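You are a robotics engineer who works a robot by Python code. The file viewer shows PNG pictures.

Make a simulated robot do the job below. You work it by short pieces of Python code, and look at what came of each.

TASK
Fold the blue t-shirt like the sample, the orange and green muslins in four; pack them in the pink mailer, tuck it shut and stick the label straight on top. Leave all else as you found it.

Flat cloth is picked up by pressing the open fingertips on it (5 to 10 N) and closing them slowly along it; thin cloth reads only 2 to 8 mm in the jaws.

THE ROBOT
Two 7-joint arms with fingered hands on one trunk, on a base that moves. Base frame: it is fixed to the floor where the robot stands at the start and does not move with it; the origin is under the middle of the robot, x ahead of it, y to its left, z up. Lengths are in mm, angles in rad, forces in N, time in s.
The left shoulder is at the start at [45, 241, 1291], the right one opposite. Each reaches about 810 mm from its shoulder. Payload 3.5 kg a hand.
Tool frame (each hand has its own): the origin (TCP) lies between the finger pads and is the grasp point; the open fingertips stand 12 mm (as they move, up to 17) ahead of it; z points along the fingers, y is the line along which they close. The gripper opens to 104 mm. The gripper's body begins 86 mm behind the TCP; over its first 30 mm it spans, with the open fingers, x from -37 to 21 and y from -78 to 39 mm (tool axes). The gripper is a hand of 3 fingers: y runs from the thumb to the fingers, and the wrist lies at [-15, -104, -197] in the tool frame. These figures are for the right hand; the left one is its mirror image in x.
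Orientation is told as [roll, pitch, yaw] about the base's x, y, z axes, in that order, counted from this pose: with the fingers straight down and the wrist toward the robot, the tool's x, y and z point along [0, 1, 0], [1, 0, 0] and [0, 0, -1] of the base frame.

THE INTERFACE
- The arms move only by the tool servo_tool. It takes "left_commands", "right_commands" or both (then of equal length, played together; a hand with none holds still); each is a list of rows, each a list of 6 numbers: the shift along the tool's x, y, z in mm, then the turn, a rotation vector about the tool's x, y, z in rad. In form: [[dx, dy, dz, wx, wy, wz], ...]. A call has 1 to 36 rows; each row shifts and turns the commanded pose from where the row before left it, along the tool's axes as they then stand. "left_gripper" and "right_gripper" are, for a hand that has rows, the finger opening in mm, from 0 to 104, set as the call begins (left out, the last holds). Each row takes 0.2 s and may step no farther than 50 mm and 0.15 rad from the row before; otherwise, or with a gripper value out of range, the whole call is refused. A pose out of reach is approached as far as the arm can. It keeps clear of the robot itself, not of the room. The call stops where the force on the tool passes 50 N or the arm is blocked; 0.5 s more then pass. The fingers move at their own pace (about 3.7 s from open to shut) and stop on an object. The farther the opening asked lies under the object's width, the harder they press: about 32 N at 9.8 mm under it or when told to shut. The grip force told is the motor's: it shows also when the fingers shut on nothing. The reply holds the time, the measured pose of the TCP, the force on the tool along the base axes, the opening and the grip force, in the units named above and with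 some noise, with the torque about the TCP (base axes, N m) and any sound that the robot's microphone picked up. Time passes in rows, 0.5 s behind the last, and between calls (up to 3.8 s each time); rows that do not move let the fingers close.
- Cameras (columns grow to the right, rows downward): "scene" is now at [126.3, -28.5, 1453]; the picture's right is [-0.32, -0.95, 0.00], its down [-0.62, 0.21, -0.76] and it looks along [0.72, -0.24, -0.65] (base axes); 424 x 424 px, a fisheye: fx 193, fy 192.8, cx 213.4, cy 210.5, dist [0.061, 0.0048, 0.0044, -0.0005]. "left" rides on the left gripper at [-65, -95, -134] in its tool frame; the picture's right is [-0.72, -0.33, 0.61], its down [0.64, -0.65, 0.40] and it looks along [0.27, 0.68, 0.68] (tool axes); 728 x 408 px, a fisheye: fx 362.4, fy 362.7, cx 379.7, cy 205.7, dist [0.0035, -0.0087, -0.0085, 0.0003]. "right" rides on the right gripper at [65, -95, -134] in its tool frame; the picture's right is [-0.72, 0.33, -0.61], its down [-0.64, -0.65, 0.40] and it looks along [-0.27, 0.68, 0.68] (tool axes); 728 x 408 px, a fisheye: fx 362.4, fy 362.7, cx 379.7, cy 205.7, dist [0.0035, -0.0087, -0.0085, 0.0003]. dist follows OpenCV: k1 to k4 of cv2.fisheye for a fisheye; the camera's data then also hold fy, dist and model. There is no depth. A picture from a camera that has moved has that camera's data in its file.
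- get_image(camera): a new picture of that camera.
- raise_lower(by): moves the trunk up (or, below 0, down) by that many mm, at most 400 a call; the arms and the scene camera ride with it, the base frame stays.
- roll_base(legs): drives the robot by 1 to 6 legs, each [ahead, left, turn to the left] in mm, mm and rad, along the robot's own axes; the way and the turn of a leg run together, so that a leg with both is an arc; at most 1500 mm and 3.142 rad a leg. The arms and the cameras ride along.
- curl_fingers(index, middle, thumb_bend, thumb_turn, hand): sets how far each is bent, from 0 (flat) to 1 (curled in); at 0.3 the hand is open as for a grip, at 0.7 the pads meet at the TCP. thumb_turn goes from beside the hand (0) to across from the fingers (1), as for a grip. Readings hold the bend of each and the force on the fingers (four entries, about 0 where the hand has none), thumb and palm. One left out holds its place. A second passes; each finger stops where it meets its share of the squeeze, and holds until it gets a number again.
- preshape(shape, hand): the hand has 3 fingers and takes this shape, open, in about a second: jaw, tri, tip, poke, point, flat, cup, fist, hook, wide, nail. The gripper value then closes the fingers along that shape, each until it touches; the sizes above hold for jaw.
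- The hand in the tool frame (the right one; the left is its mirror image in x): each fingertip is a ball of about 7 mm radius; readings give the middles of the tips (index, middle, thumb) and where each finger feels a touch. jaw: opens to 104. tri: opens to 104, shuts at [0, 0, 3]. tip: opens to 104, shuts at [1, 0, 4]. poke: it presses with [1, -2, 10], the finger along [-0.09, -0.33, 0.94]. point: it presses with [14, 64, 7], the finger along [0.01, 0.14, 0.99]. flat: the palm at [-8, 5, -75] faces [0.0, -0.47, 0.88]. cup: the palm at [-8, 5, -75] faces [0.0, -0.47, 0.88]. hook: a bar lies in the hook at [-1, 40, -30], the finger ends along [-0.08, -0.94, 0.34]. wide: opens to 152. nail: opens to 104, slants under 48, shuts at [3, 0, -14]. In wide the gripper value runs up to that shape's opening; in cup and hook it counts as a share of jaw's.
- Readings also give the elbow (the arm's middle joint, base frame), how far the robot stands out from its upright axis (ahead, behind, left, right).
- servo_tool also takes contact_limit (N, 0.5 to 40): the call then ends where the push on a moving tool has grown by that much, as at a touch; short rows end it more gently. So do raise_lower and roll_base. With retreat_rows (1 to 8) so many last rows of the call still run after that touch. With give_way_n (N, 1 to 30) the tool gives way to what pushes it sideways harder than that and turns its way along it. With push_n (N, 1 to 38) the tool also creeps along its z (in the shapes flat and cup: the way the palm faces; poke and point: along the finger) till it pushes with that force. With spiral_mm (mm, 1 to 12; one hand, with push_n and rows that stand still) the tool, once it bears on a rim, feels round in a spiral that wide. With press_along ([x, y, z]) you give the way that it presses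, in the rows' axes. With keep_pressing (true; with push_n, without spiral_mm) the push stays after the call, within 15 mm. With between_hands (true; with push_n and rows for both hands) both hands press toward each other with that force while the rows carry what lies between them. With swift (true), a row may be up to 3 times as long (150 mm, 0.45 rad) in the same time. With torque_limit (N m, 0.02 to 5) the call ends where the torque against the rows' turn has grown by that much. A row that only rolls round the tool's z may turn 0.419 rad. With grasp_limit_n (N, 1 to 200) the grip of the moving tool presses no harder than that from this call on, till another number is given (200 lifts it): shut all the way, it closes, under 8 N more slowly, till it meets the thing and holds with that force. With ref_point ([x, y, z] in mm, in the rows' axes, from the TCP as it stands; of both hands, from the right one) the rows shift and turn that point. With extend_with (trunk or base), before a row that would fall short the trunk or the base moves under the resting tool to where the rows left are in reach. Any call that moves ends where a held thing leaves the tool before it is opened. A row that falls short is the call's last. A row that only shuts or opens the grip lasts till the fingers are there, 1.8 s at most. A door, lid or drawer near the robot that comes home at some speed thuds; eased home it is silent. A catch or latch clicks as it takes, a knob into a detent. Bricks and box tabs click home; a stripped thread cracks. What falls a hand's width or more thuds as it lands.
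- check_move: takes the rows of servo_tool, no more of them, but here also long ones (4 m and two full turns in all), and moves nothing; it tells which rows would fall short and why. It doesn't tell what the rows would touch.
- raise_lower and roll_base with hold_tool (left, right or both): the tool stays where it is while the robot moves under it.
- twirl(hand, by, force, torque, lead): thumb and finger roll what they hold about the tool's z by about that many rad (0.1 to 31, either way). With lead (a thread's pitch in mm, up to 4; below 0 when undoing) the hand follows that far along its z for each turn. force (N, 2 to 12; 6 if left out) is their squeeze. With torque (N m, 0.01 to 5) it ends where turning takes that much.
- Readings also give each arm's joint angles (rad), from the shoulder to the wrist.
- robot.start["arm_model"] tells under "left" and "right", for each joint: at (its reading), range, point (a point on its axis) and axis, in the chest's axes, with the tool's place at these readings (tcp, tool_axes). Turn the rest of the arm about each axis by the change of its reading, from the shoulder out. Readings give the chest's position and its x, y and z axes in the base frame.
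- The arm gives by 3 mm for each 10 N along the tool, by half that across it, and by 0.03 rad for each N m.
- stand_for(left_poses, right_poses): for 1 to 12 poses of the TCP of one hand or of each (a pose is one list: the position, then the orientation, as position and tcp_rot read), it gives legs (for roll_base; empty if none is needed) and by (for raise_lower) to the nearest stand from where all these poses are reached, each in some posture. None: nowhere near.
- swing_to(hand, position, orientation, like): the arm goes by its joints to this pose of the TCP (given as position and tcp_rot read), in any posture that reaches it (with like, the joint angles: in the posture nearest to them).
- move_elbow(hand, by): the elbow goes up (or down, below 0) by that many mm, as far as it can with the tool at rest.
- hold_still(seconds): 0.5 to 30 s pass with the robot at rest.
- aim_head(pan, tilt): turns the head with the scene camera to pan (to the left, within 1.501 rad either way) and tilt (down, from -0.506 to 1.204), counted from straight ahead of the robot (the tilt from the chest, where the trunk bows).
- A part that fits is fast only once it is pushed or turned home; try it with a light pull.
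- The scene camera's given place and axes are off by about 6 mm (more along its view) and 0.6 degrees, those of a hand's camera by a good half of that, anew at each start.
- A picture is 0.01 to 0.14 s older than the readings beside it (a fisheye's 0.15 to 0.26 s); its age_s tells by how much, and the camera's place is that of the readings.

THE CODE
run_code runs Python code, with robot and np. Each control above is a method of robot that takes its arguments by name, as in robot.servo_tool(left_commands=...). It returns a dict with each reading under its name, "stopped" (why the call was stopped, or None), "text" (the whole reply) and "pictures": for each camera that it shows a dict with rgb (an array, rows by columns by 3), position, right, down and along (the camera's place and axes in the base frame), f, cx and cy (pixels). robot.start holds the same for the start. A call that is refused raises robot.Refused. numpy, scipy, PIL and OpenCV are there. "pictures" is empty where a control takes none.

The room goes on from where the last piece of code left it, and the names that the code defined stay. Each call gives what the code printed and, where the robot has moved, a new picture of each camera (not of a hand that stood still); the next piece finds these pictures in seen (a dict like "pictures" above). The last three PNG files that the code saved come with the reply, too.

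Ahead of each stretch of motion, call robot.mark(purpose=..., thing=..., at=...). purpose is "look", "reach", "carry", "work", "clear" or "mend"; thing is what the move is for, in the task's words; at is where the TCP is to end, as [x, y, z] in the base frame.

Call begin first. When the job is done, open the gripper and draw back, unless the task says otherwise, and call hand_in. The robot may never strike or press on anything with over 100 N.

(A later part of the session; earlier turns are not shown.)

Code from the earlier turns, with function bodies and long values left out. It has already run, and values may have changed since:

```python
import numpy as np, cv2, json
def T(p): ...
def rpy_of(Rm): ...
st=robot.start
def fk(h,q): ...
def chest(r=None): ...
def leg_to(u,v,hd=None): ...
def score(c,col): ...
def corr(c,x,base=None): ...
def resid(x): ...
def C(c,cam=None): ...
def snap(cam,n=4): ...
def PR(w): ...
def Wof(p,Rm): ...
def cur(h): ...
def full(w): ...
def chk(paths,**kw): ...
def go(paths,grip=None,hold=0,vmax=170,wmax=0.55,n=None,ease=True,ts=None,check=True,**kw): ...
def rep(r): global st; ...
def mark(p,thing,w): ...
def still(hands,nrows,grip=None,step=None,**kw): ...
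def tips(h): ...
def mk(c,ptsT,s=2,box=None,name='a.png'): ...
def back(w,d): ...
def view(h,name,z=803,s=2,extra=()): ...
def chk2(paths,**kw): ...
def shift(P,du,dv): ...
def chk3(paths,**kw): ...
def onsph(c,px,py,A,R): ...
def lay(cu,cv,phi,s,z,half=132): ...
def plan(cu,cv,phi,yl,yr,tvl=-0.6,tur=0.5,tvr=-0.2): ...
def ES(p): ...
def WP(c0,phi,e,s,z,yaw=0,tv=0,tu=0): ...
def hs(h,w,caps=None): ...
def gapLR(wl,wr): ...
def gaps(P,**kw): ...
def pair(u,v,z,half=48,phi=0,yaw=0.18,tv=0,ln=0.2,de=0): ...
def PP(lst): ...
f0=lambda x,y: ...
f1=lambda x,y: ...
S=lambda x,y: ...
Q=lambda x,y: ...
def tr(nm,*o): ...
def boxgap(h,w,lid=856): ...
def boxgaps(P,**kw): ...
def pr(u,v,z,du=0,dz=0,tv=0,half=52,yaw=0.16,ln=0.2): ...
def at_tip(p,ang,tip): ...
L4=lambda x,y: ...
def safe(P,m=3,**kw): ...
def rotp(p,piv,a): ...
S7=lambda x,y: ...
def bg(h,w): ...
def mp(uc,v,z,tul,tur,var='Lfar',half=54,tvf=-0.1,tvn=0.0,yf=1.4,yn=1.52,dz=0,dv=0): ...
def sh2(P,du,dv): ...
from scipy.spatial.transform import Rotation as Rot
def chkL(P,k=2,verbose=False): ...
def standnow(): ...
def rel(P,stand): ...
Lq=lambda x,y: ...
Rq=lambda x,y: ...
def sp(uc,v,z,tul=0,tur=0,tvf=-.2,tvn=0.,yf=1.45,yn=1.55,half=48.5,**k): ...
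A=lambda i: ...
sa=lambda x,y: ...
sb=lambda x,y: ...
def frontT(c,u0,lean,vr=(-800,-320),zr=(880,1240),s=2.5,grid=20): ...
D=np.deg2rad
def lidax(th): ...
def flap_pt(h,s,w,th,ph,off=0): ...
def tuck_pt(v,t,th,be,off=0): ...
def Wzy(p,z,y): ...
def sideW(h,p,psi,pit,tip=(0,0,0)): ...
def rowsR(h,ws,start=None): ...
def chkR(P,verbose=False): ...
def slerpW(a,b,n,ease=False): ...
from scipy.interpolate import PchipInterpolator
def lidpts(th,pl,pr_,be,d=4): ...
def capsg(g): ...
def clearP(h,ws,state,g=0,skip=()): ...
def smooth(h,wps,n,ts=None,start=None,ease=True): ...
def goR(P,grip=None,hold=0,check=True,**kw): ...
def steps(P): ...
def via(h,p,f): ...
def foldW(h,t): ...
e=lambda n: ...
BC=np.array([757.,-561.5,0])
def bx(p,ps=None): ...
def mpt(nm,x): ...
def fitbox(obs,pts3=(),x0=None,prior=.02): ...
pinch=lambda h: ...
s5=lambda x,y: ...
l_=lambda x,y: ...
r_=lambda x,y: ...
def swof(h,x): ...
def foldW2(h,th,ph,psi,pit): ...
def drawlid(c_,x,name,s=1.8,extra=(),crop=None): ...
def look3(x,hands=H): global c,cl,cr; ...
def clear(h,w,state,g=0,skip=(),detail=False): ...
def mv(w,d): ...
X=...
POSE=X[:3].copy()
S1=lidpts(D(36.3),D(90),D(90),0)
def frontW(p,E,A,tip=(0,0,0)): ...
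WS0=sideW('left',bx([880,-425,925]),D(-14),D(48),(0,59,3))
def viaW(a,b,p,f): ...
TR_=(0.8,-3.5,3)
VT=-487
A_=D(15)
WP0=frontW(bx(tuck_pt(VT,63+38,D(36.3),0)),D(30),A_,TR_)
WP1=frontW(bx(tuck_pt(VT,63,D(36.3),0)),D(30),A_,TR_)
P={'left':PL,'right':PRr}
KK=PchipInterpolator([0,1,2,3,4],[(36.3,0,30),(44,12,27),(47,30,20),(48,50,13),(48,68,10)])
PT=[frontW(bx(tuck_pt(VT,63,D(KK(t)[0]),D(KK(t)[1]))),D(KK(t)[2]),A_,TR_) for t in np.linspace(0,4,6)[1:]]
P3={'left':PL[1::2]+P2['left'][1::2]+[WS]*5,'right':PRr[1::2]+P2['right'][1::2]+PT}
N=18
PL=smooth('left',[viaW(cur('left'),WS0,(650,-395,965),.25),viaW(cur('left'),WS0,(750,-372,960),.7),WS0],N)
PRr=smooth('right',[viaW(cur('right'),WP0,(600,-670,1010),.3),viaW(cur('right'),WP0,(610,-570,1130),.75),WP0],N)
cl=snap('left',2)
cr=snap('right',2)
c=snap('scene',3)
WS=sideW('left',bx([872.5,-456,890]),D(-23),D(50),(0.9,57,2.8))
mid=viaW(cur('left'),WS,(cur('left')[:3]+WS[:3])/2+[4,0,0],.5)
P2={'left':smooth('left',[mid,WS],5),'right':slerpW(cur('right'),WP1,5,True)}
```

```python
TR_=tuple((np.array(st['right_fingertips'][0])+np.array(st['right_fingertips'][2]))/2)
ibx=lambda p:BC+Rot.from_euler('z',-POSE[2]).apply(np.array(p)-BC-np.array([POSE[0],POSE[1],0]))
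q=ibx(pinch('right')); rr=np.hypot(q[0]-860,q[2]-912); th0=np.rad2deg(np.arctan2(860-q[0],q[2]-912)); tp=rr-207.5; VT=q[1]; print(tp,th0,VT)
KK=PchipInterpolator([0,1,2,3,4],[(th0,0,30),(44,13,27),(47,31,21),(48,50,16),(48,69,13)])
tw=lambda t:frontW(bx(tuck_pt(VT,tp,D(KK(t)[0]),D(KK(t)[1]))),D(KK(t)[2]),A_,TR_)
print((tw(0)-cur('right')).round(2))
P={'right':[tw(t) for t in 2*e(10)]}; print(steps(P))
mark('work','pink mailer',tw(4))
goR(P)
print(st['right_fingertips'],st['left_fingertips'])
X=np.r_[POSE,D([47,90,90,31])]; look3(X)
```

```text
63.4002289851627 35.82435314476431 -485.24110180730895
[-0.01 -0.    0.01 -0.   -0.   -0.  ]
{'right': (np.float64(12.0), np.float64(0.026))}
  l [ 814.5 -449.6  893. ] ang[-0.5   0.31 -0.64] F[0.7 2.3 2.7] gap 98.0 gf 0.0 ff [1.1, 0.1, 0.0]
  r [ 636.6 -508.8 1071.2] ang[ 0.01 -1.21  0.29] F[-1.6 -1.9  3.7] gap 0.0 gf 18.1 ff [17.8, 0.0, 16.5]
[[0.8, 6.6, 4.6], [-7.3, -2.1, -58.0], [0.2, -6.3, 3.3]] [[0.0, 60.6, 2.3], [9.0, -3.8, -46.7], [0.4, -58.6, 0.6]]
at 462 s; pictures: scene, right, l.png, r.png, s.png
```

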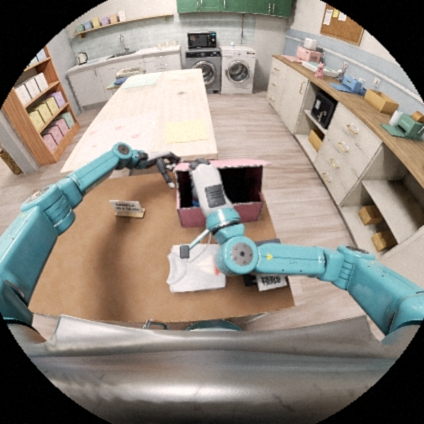

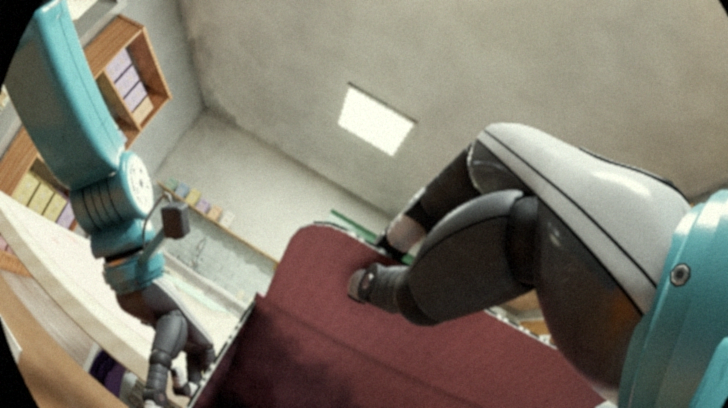

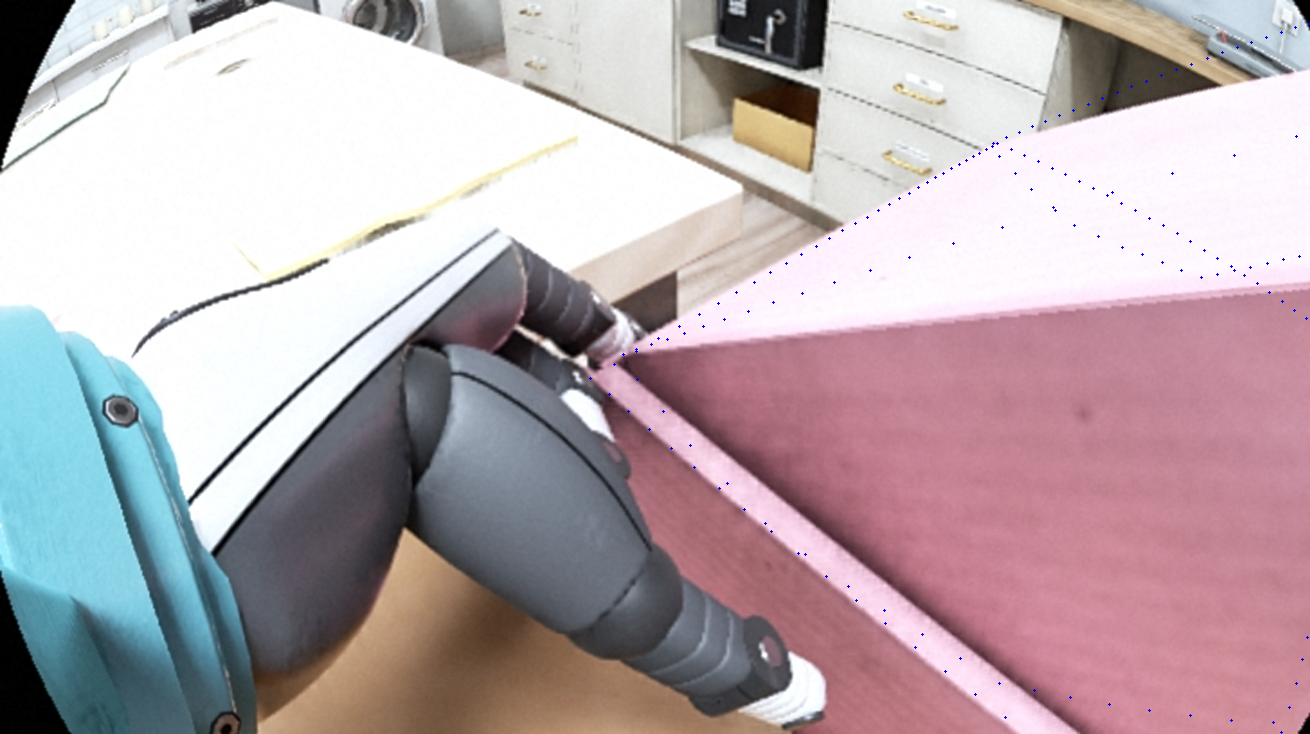

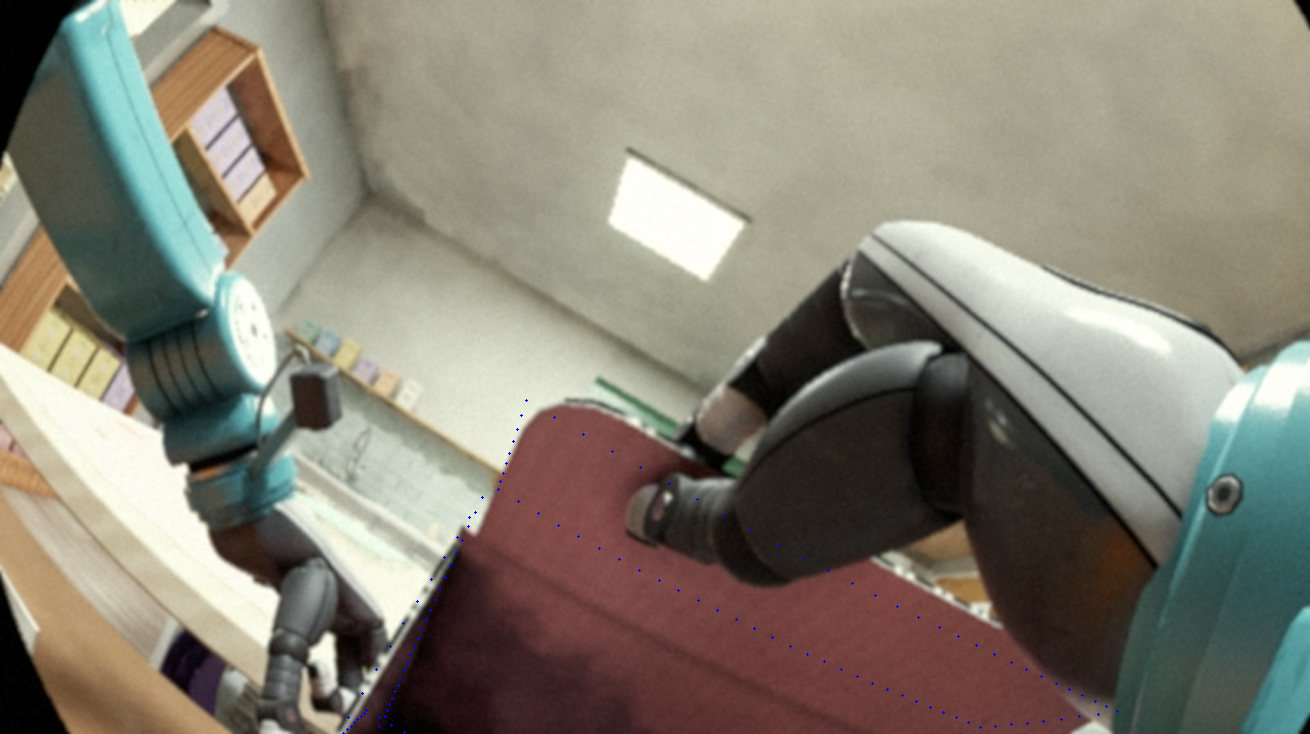

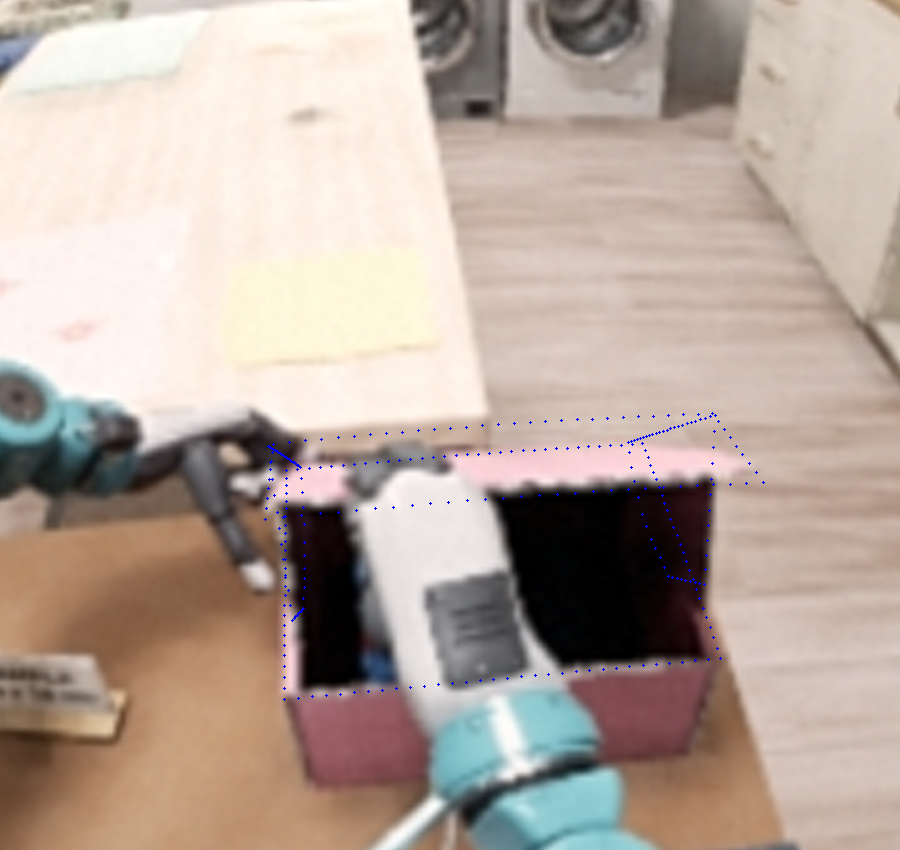

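```python
_m0=mpt
def mpt(nm,x):
    if nm=='PT': return bx(tuck_pt(VT,tp,x[3],x[6]),x[:3])
    if nm=='CL': return bx([862.5,-428,910],x[:3])
    if nm=='HRo': return bx([861,-684,913],x[:3])
    return _m0(nm,x)
X=fitbox([('BL',s5(313,785)),('BR',s5(692,752)),('UL',s5(286,696)),('notch',s5(510,676)),('TL',r_(465,527)),('CL',l_(590,372)),('HRo',l_(1003,143))],[('PT',pinch('right'))],[*POSE,*D([52,90,90,10])])
drawlid(cr,X,'r.png'); drawlid(cl,X,'l.png')
```

```text
du,dv [ -3.1 -22. ] yaw,th,pl,pr,be [-0.  53.5 90.  90.   2. ]
[-1.   1.9 -0.4  2.6 -0.  -0.2 -0.9 -0.1  0.2 -0.   1.3 -3.4 -3.1 -0.5 -2.1  0.   1.4]
at 462 s; pictures: r.png, l.png
```

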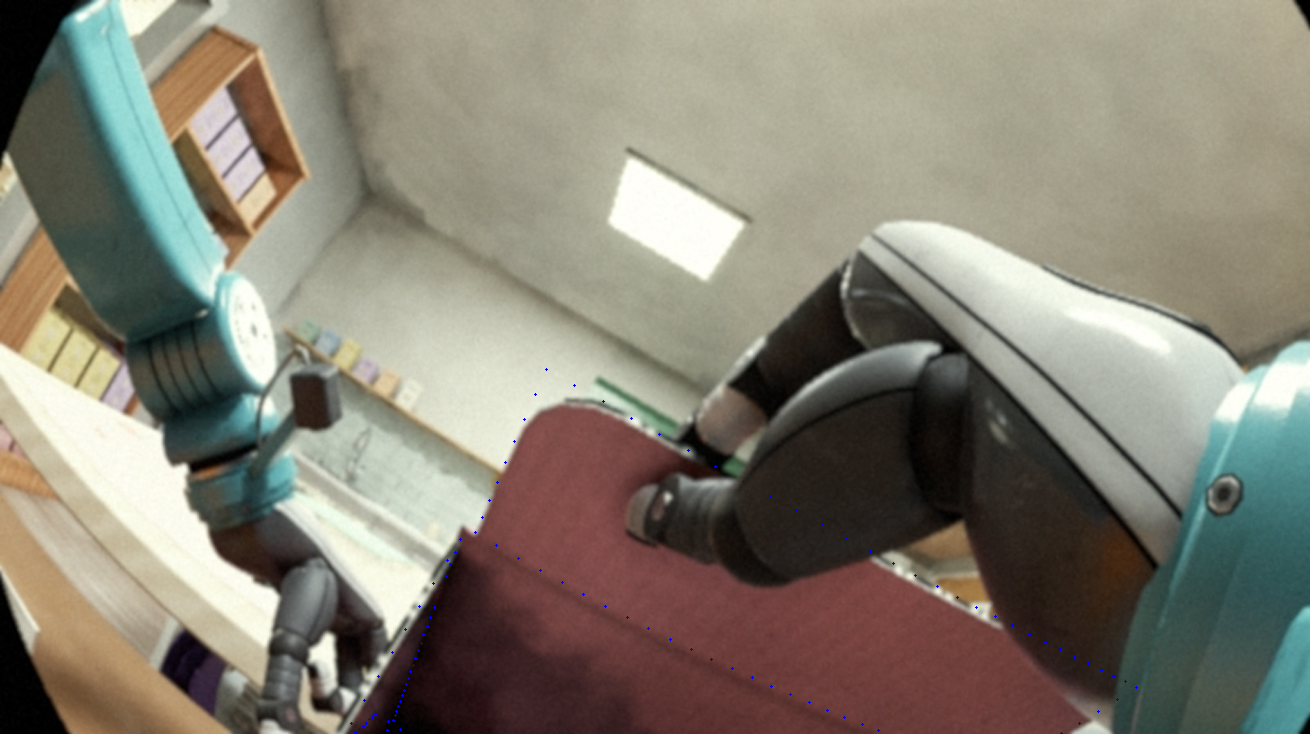

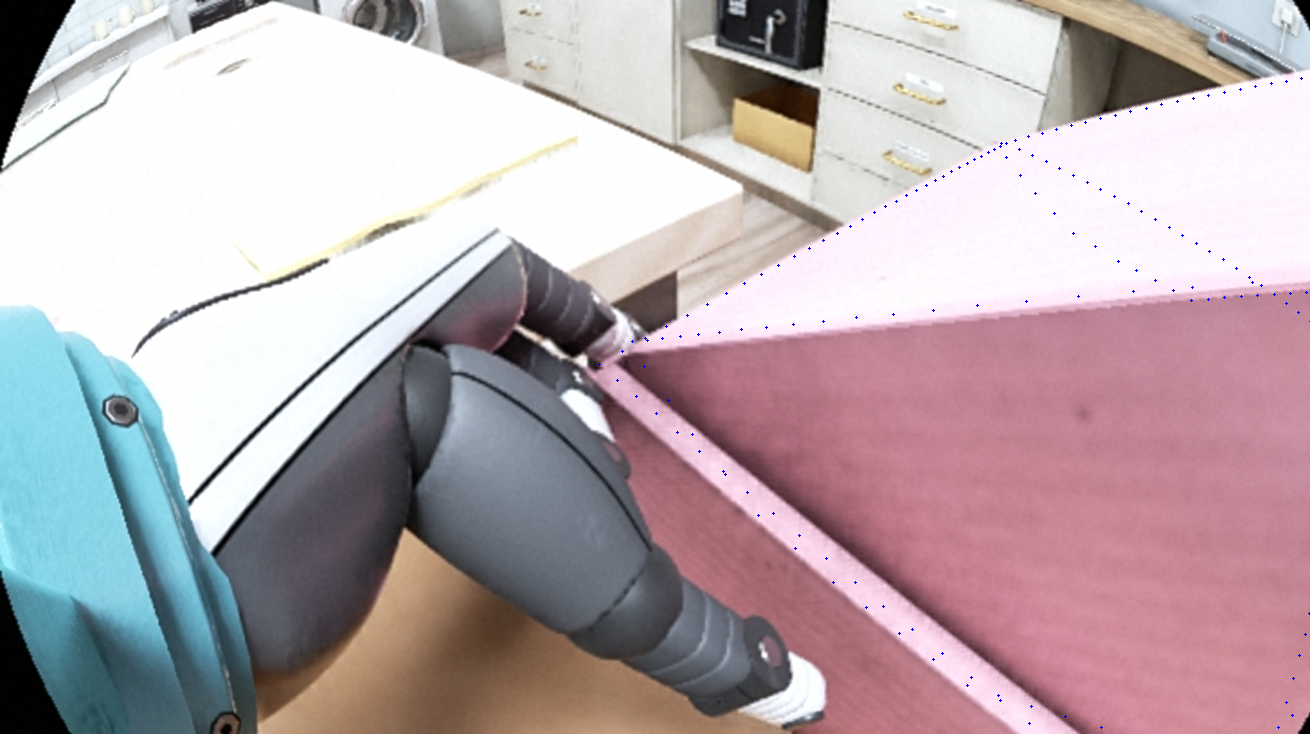

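```python
POSE=X[:3].copy(); q=ibx(pinch('right')); VT=q[1]
TR_=tuple((np.array(st['right_fingertips'][0])+np.array(st['right_fingertips'][2]))/2)
p0=pinch('right'); es,en=lidax(D(53.5))
KP=PchipInterpolator([0,1,2],[(0,0,20.6),(-3,12,9),(-16,34,5)])
tw=lambda t:frontW(p0+KP(t)[0]*es+KP(t)[1]*en,D(KP(t)[2]),D(16.3),TR_)
print((tw(0)-cur('right')).round(2))
P={'right':[tw(t) for t in 2*e(9)]}; print(steps(P),clearP('right',P['right'],{},0),T(st['right_elbow']))
goR(P,grip={'right':0},grasp_limit_n=30)
print(st['right_fingertips'],st['left_fingertips'],T(st['right_elbow']))
X=np.r_[POSE,D([53.5,90,90,32])]; look3(X)
```

```text
[ 0.01  0.03 -0.01 -0.01 -0.   -0.  ]
{'right': (np.float64(6.6), np.float64(0.052))} {'front': 83, 'back': 242, 'sides': 99, 'other': 16} [ 378.3148 -851.7569  993.    ]
  l [ 817.8 -447.8  894.2] ang[-0.49  0.31 -0.64] F[12.8  2.8  1.4] gap 98.0 gf 0.0 ff [12.3, 0.0, 0.0]
  r [ 624.7 -509.2 1035.3] ang[-0.   -1.49  0.29] F[-11.1  -3.4   7. ] gap 0.0 gf 29.6 ff [32.9, 0.1, 29.6]
[[0.8, 6.8, 3.3], [-7.3, -2.1, -58.0], [-0.1, -3.4, 2.4]] [[0.7, 63.2, -0.1], [9.0, -3.8, -46.7], [0.4, -58.6, 0.6]] [ 364.5552 -848.4901  981.    ]
at 465 s; pictures: scene, right, l.png, r.png, s.png
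```

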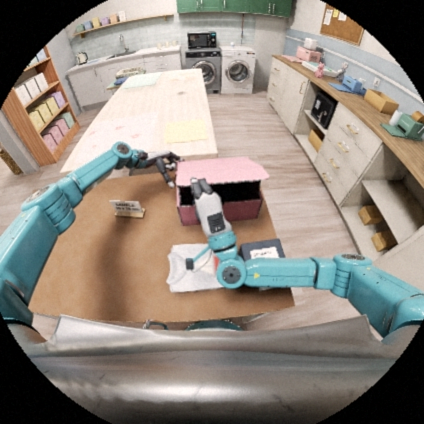

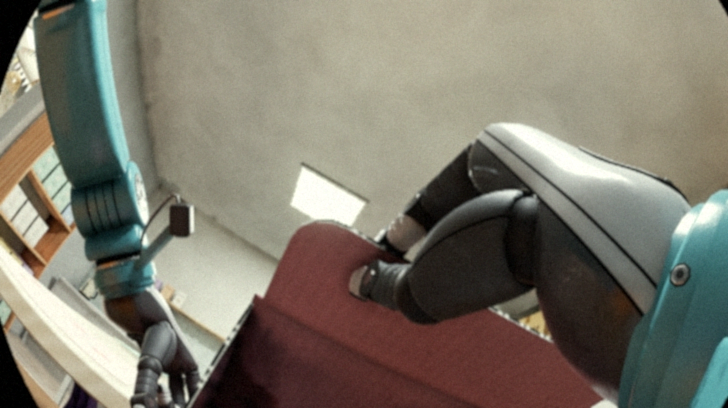

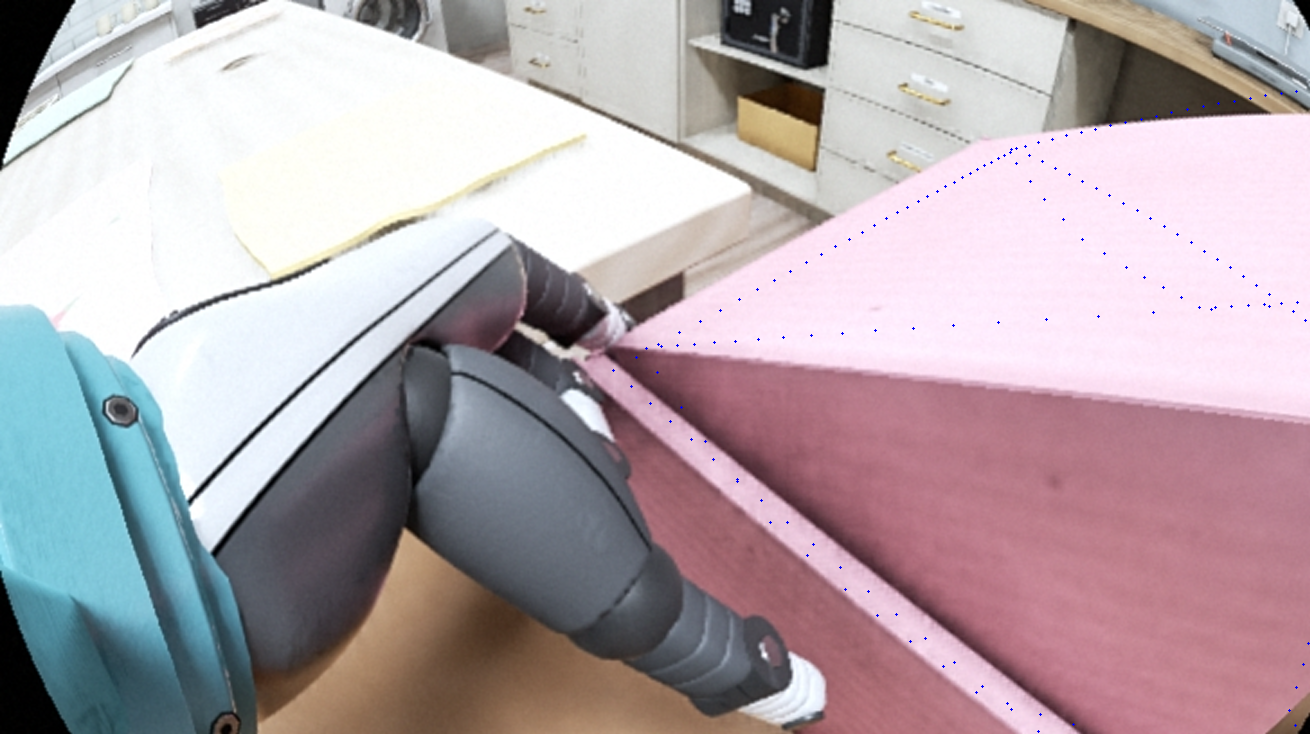

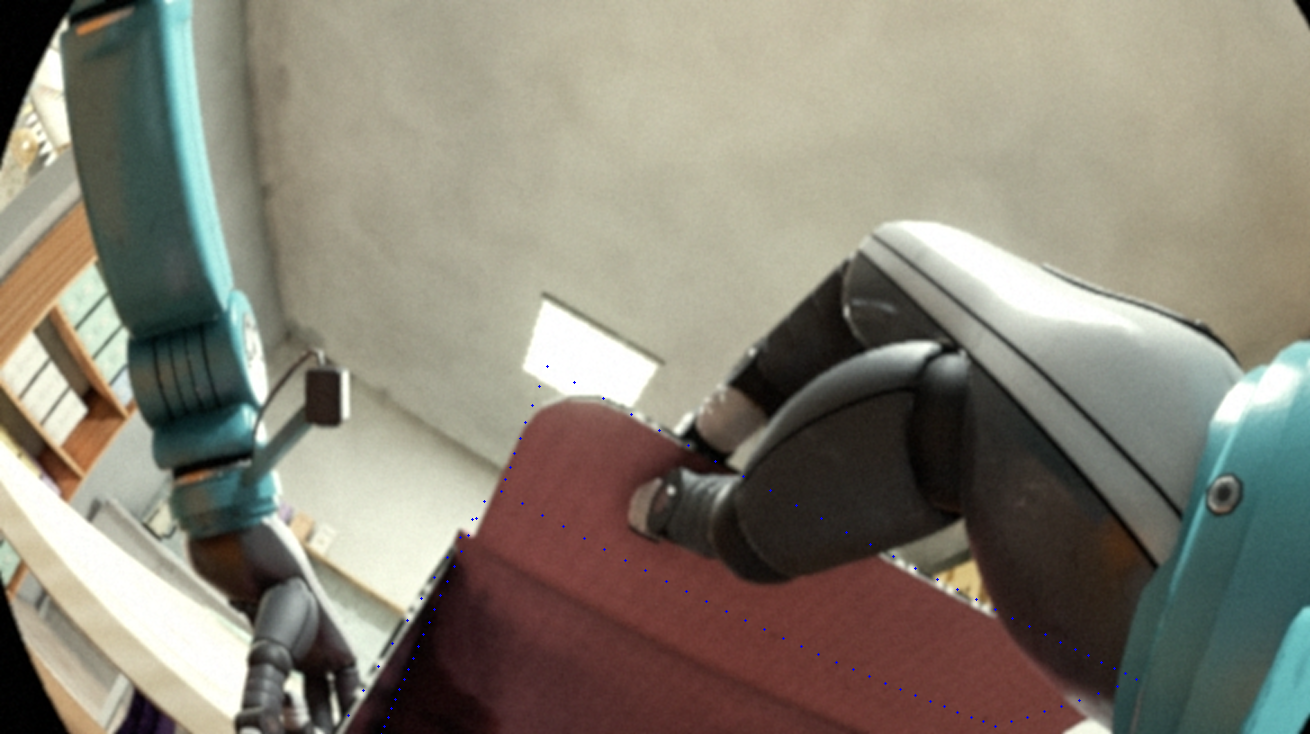

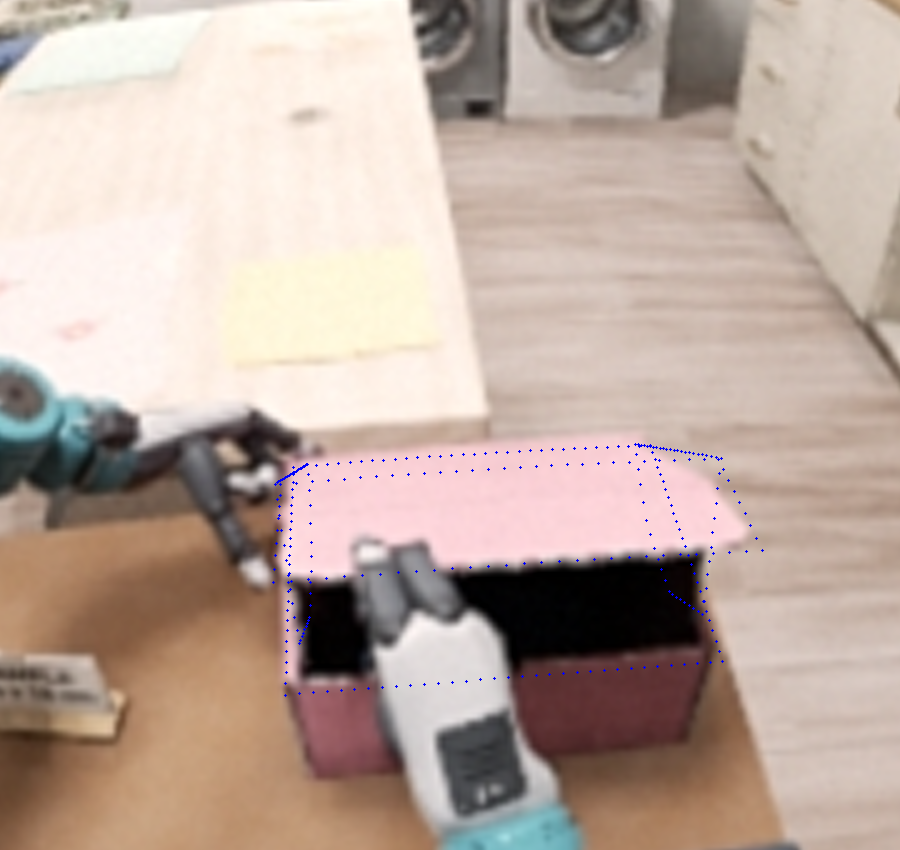

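```python
X=fitbox([('BL',s5(313,777)),('BR',s5(686,741)),('UL',s5(288,682)),('TL',r_(460,530)),('CL',l_(580,358)),('HRo',l_(980,141)),('KR',s5(750,535))],[('PT',pinch('right'))],[5,-22,0,*D([58,90,90,10])])
drawlid(cr,X,'r.png'); drawlid(cl,X,'l.png'); drawlid(c,X,'s.png',s=5,crop=(600,350,1500,1200))
print(T(st['right_torque']),T(st['right_ft_force']),T(st['left_ft_force']),tips('left'),tips('right'),st['right_touch'],st.get('left_touch'))
```

```text
du,dv [  8.8 -19.9] yaw,th,pl,pr,be [ 1.3 60.8 90.  90.   7. ]
[-0.8  0.6  0.4 -0.4 -0.5  0.5  0.6  0.4 -0.6 -0.2  0.4 -1.3 -1.   0.5 -0.2 -0.4  0.5]
[ 0.0353 -0.3471  0.43  ] [-11.1048  -3.3666   7.    ] [12.8163  2.8003  1.4   ] [[ 876.6 -471.1  893.7]
 [ 828.3 -412.1  924.1]
 [ 763.5 -425.7  893.6]] [[ 628.2 -507.5 1041.8]
 [ 571.2 -532.7 1037.5]
 [ 626.8 -508.6 1031.7]] [[1.4, 3.3, 3.0], None, [0.0, 0.4, 3.3]] [[-3.0, 48.8, -16.9], None, None]
at 465 s; pictures: r.png, l.png, s.png
```

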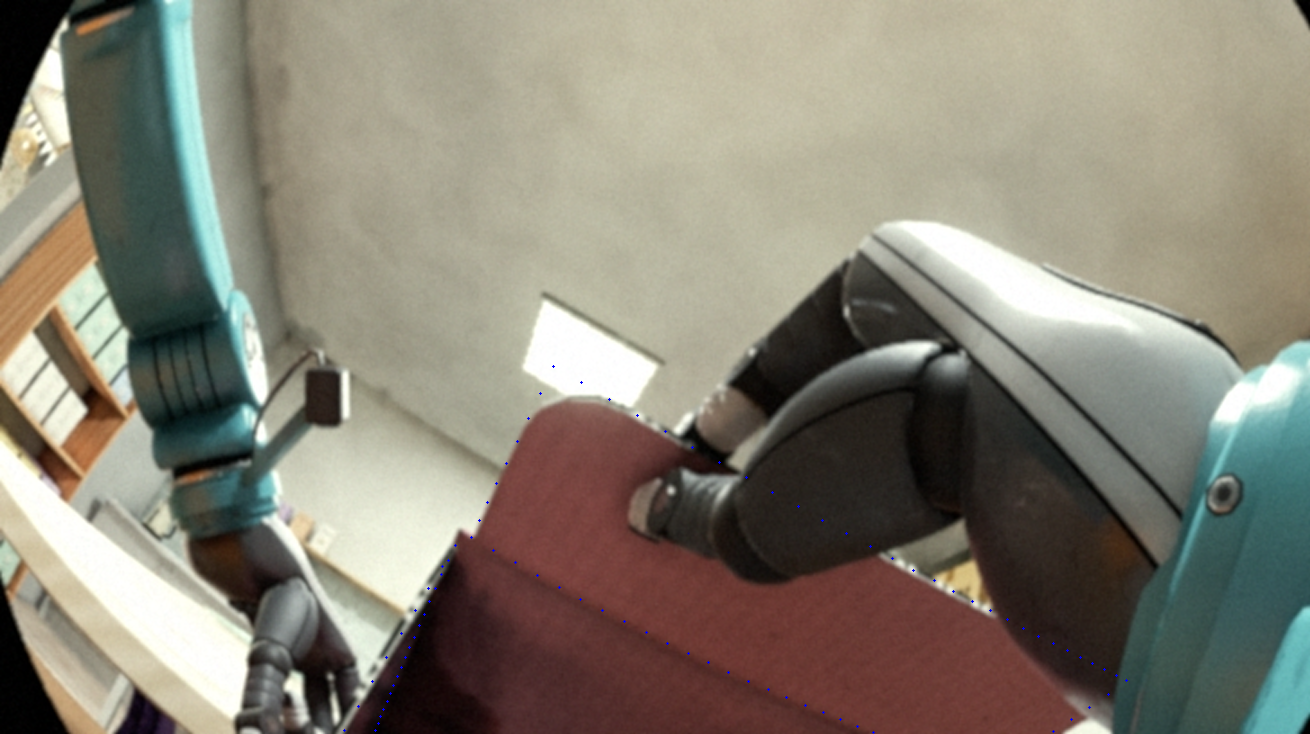

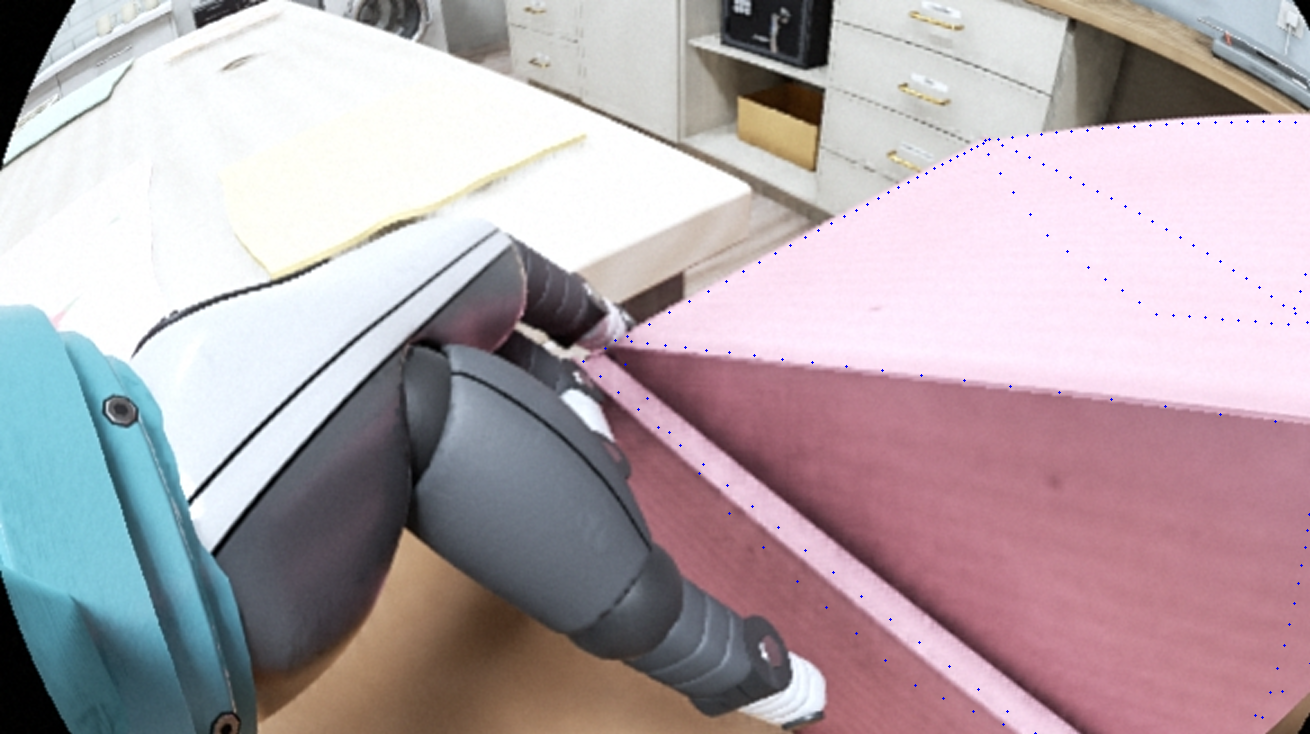

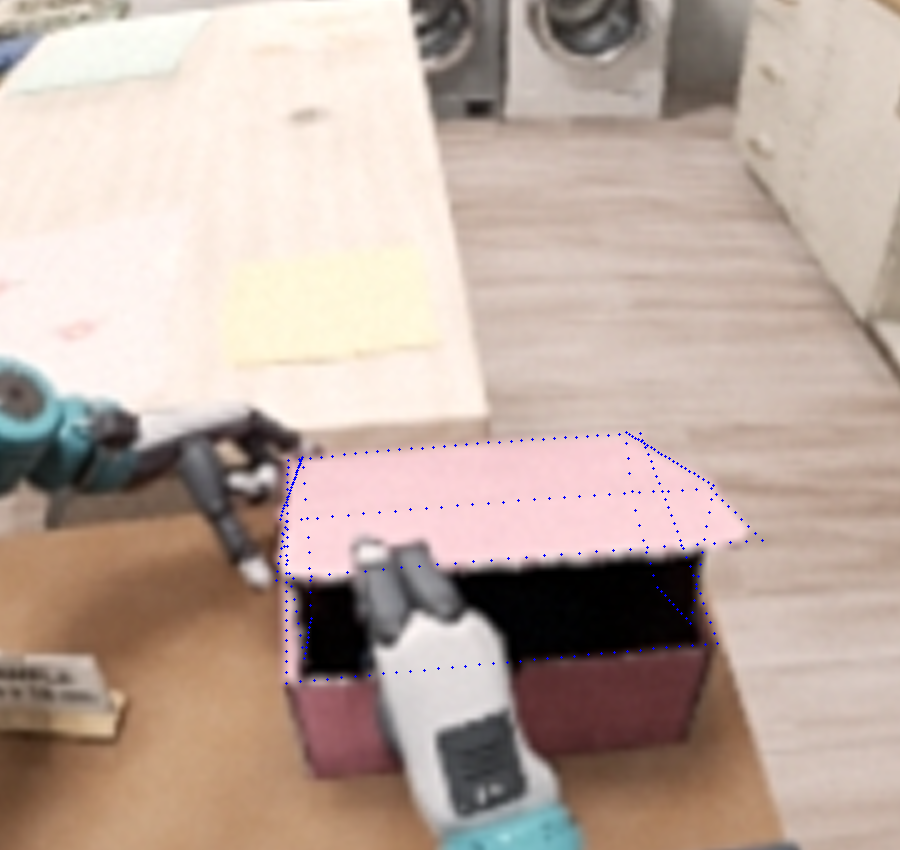

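```python
POSE=X[:3].copy(); q=ibx(pinch('right')); VT=q[1]
TR_=tuple((np.array(st['right_fingertips'][0])+np.array(st['right_fingertips'][2]))/2)
KK=PchipInterpolator([0,1,2,3],[(60.8,7,4.6),(55,34,4),(49.5,54,3),(44,72,3)])
tw0=lambda t:frontW(bx(tuck_pt(VT,tp,D(KK(t)[0]),D(KK(t)[1]))),D(KK(t)[2]),D(15.5),TR_)
off=cur('right')[:3]-tw0(0)[:3]; tw=lambda t:mv(tw0(t),off*(1-t/3)); print(off.round(1),(tw(0)-cur('right')).round(2))
P={'right':[tw(t) for t in np.linspace(0,3,11)[1:]]}; print(steps(P),clearP('right',P['right'],{},0),np.round([w[:3] for w in P['right']]).tolist())
goR(P,contact_limit=14)
print(st['right_fingertips'],st['left_fingertips'],T(st['right_elbow']))
X=np.r_[POSE,D([44,90,90,72])]; look3(X)
```

```text
[ 0.2  0.  -0.4] [ 0.    0.    0.    0.   -0.    0.01]
{'right': (np.float64(5.9), np.float64(0.008))} {'front': 71, 'back': 220, 'sides': 87, 'other': 6} [[625.0, -509.0, 1033.0], [627.0, -509.0, 1032.0], [630.0, -509.0, 1031.0], [634.0, -509.0, 1030.0], [637.0, -509.0, 1030.0], [642.0, -509.0, 1030.0], [647.0, -509.0, 1030.0], [652.0, -509.0, 1031.0], [657.0, -508.0, 1031.0], [663.0, -508.0, 1032.0]]
  l [ 819.9 -446.2  894.8] ang[-0.48  0.3  -0.64] F[14.9  3.8  1.4] gap 94.2 gf 0.2 ff [15.3, 0.2, 0.1]
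  r [ 662.8 -508.4 1033.9] ang[-0.01 -1.54  0.29] F[-9.9 -5.   9.8] gap 0.0 gf 29.6 ff [46.6, 0.0, 31.3]
[[-0.2, 12.6, 5.2], [-7.3, -2.1, -58.0], [0.2, -0.5, 0.9]] [[-1.7, 54.3, 2.8], [9.0, -3.8, -46.7], [0.4, -58.6, 0.6]] [ 381.0174 -836.7005  989.    ]
at 470 s; pictures: scene, right, l.png, r.png, s.png
```

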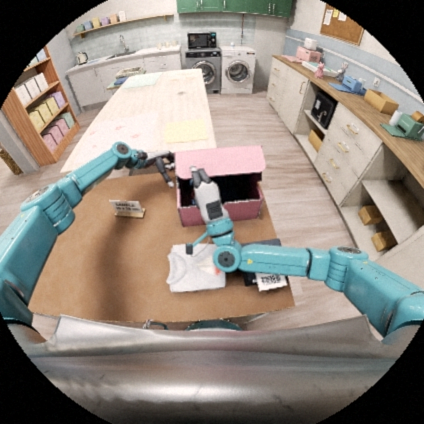

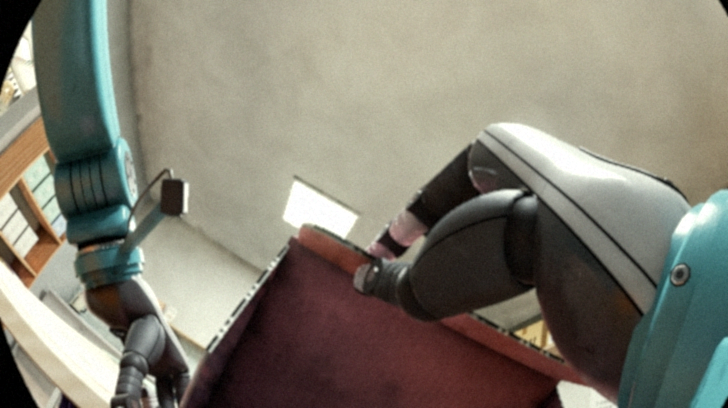

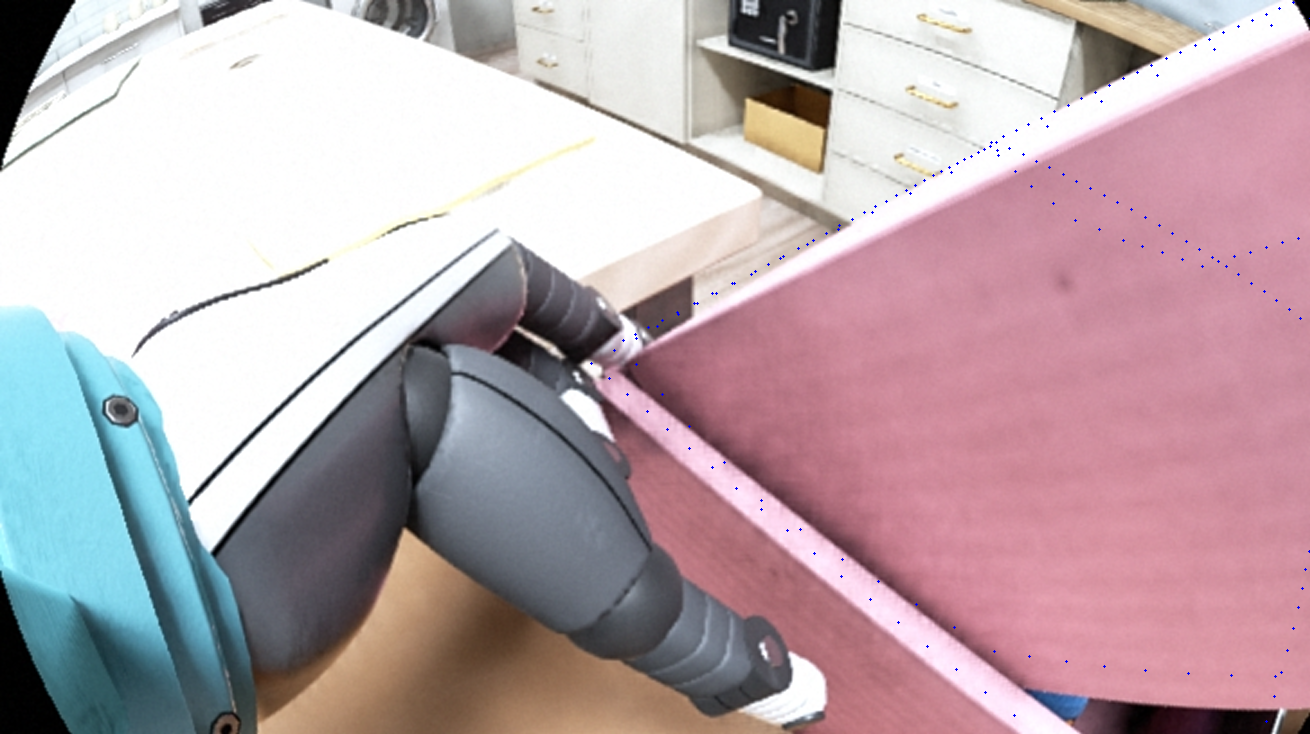

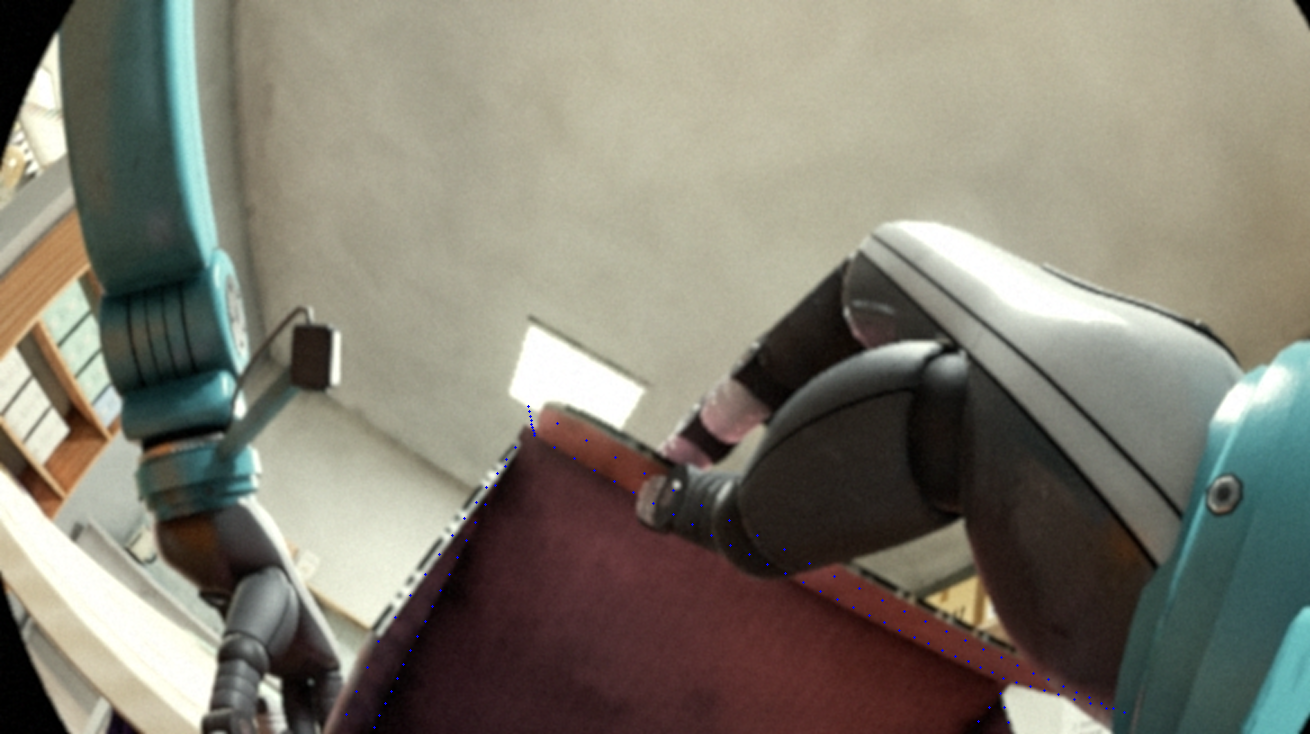

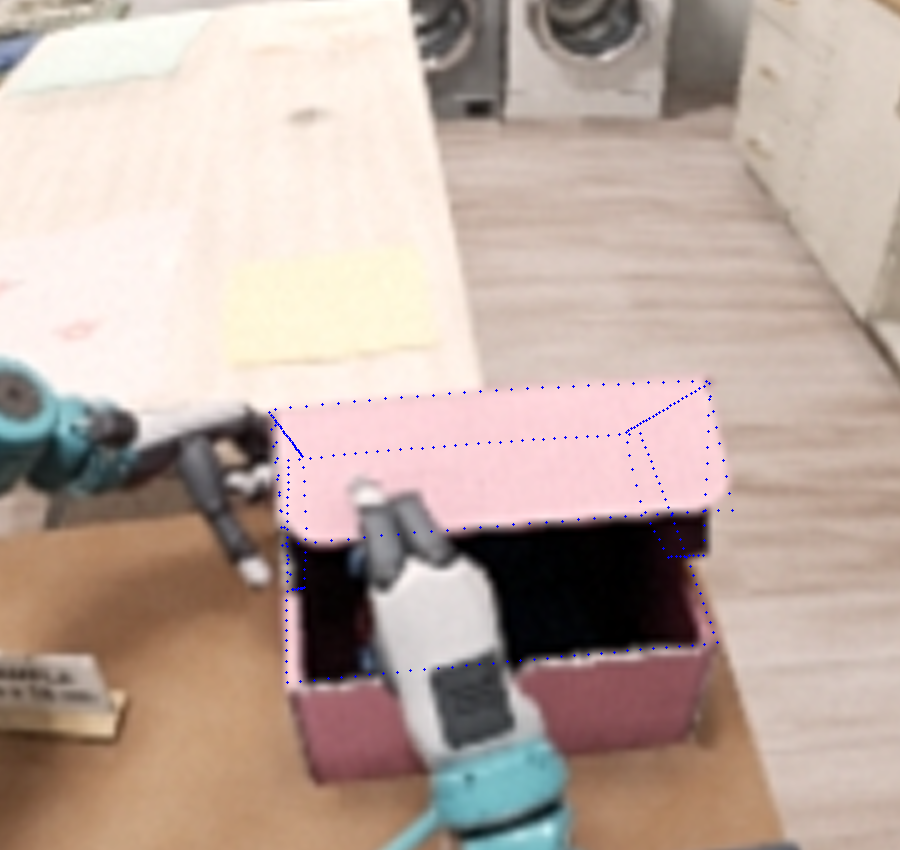

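```python
print(st['right_bend'])
mark('work','pink mailer',(650,-508,925))
rep(robot.curl_fingers(thumb_bend=0.38,hand='right'))
print(st['right_bend'],st['right_fingertips'],st['right_touch'],tips('right'),st['left_fingertips'])
X=np.r_[6,-20,POSE[2],D([44,90,90,75])]; look3(X)
```

```text
[0.63, 1.0, 0.71, 1.0]
  l [ 817.1 -448.   894.2] ang[-0.49  0.31 -0.64] F[6.2 3.5 3.3] gap 94.2 gf 0.1 ff [6.2, 1.8, 0.1]
  r [ 666.8 -508.  1028.2] ang[ 0.   -1.51  0.29] F[-1.7 -3.3  1. ] gap 46.0 gf 1.9 ff [4.3, 0.1, 0.0]
[0.59, 1.0, 0.36, 1.0] [[0.1, 15.9, 5.7], [-7.3, -2.1, -58.0], [-6.8, -43.9, 3.8]] [[-0.8, 11.9, 9.0], None, None] [[ 673.1 -506.2 1043.8]
 [ 613.2 -531.6 1029.3]
 [ 669.8 -513.6  984.1]] [[-1.0, 55.0, 2.6], [9.3, -3.0, -47.4], [0.4, -58.6, 0.6]]
at 474 s; pictures: scene, right, l.png, r.png, s.png
```

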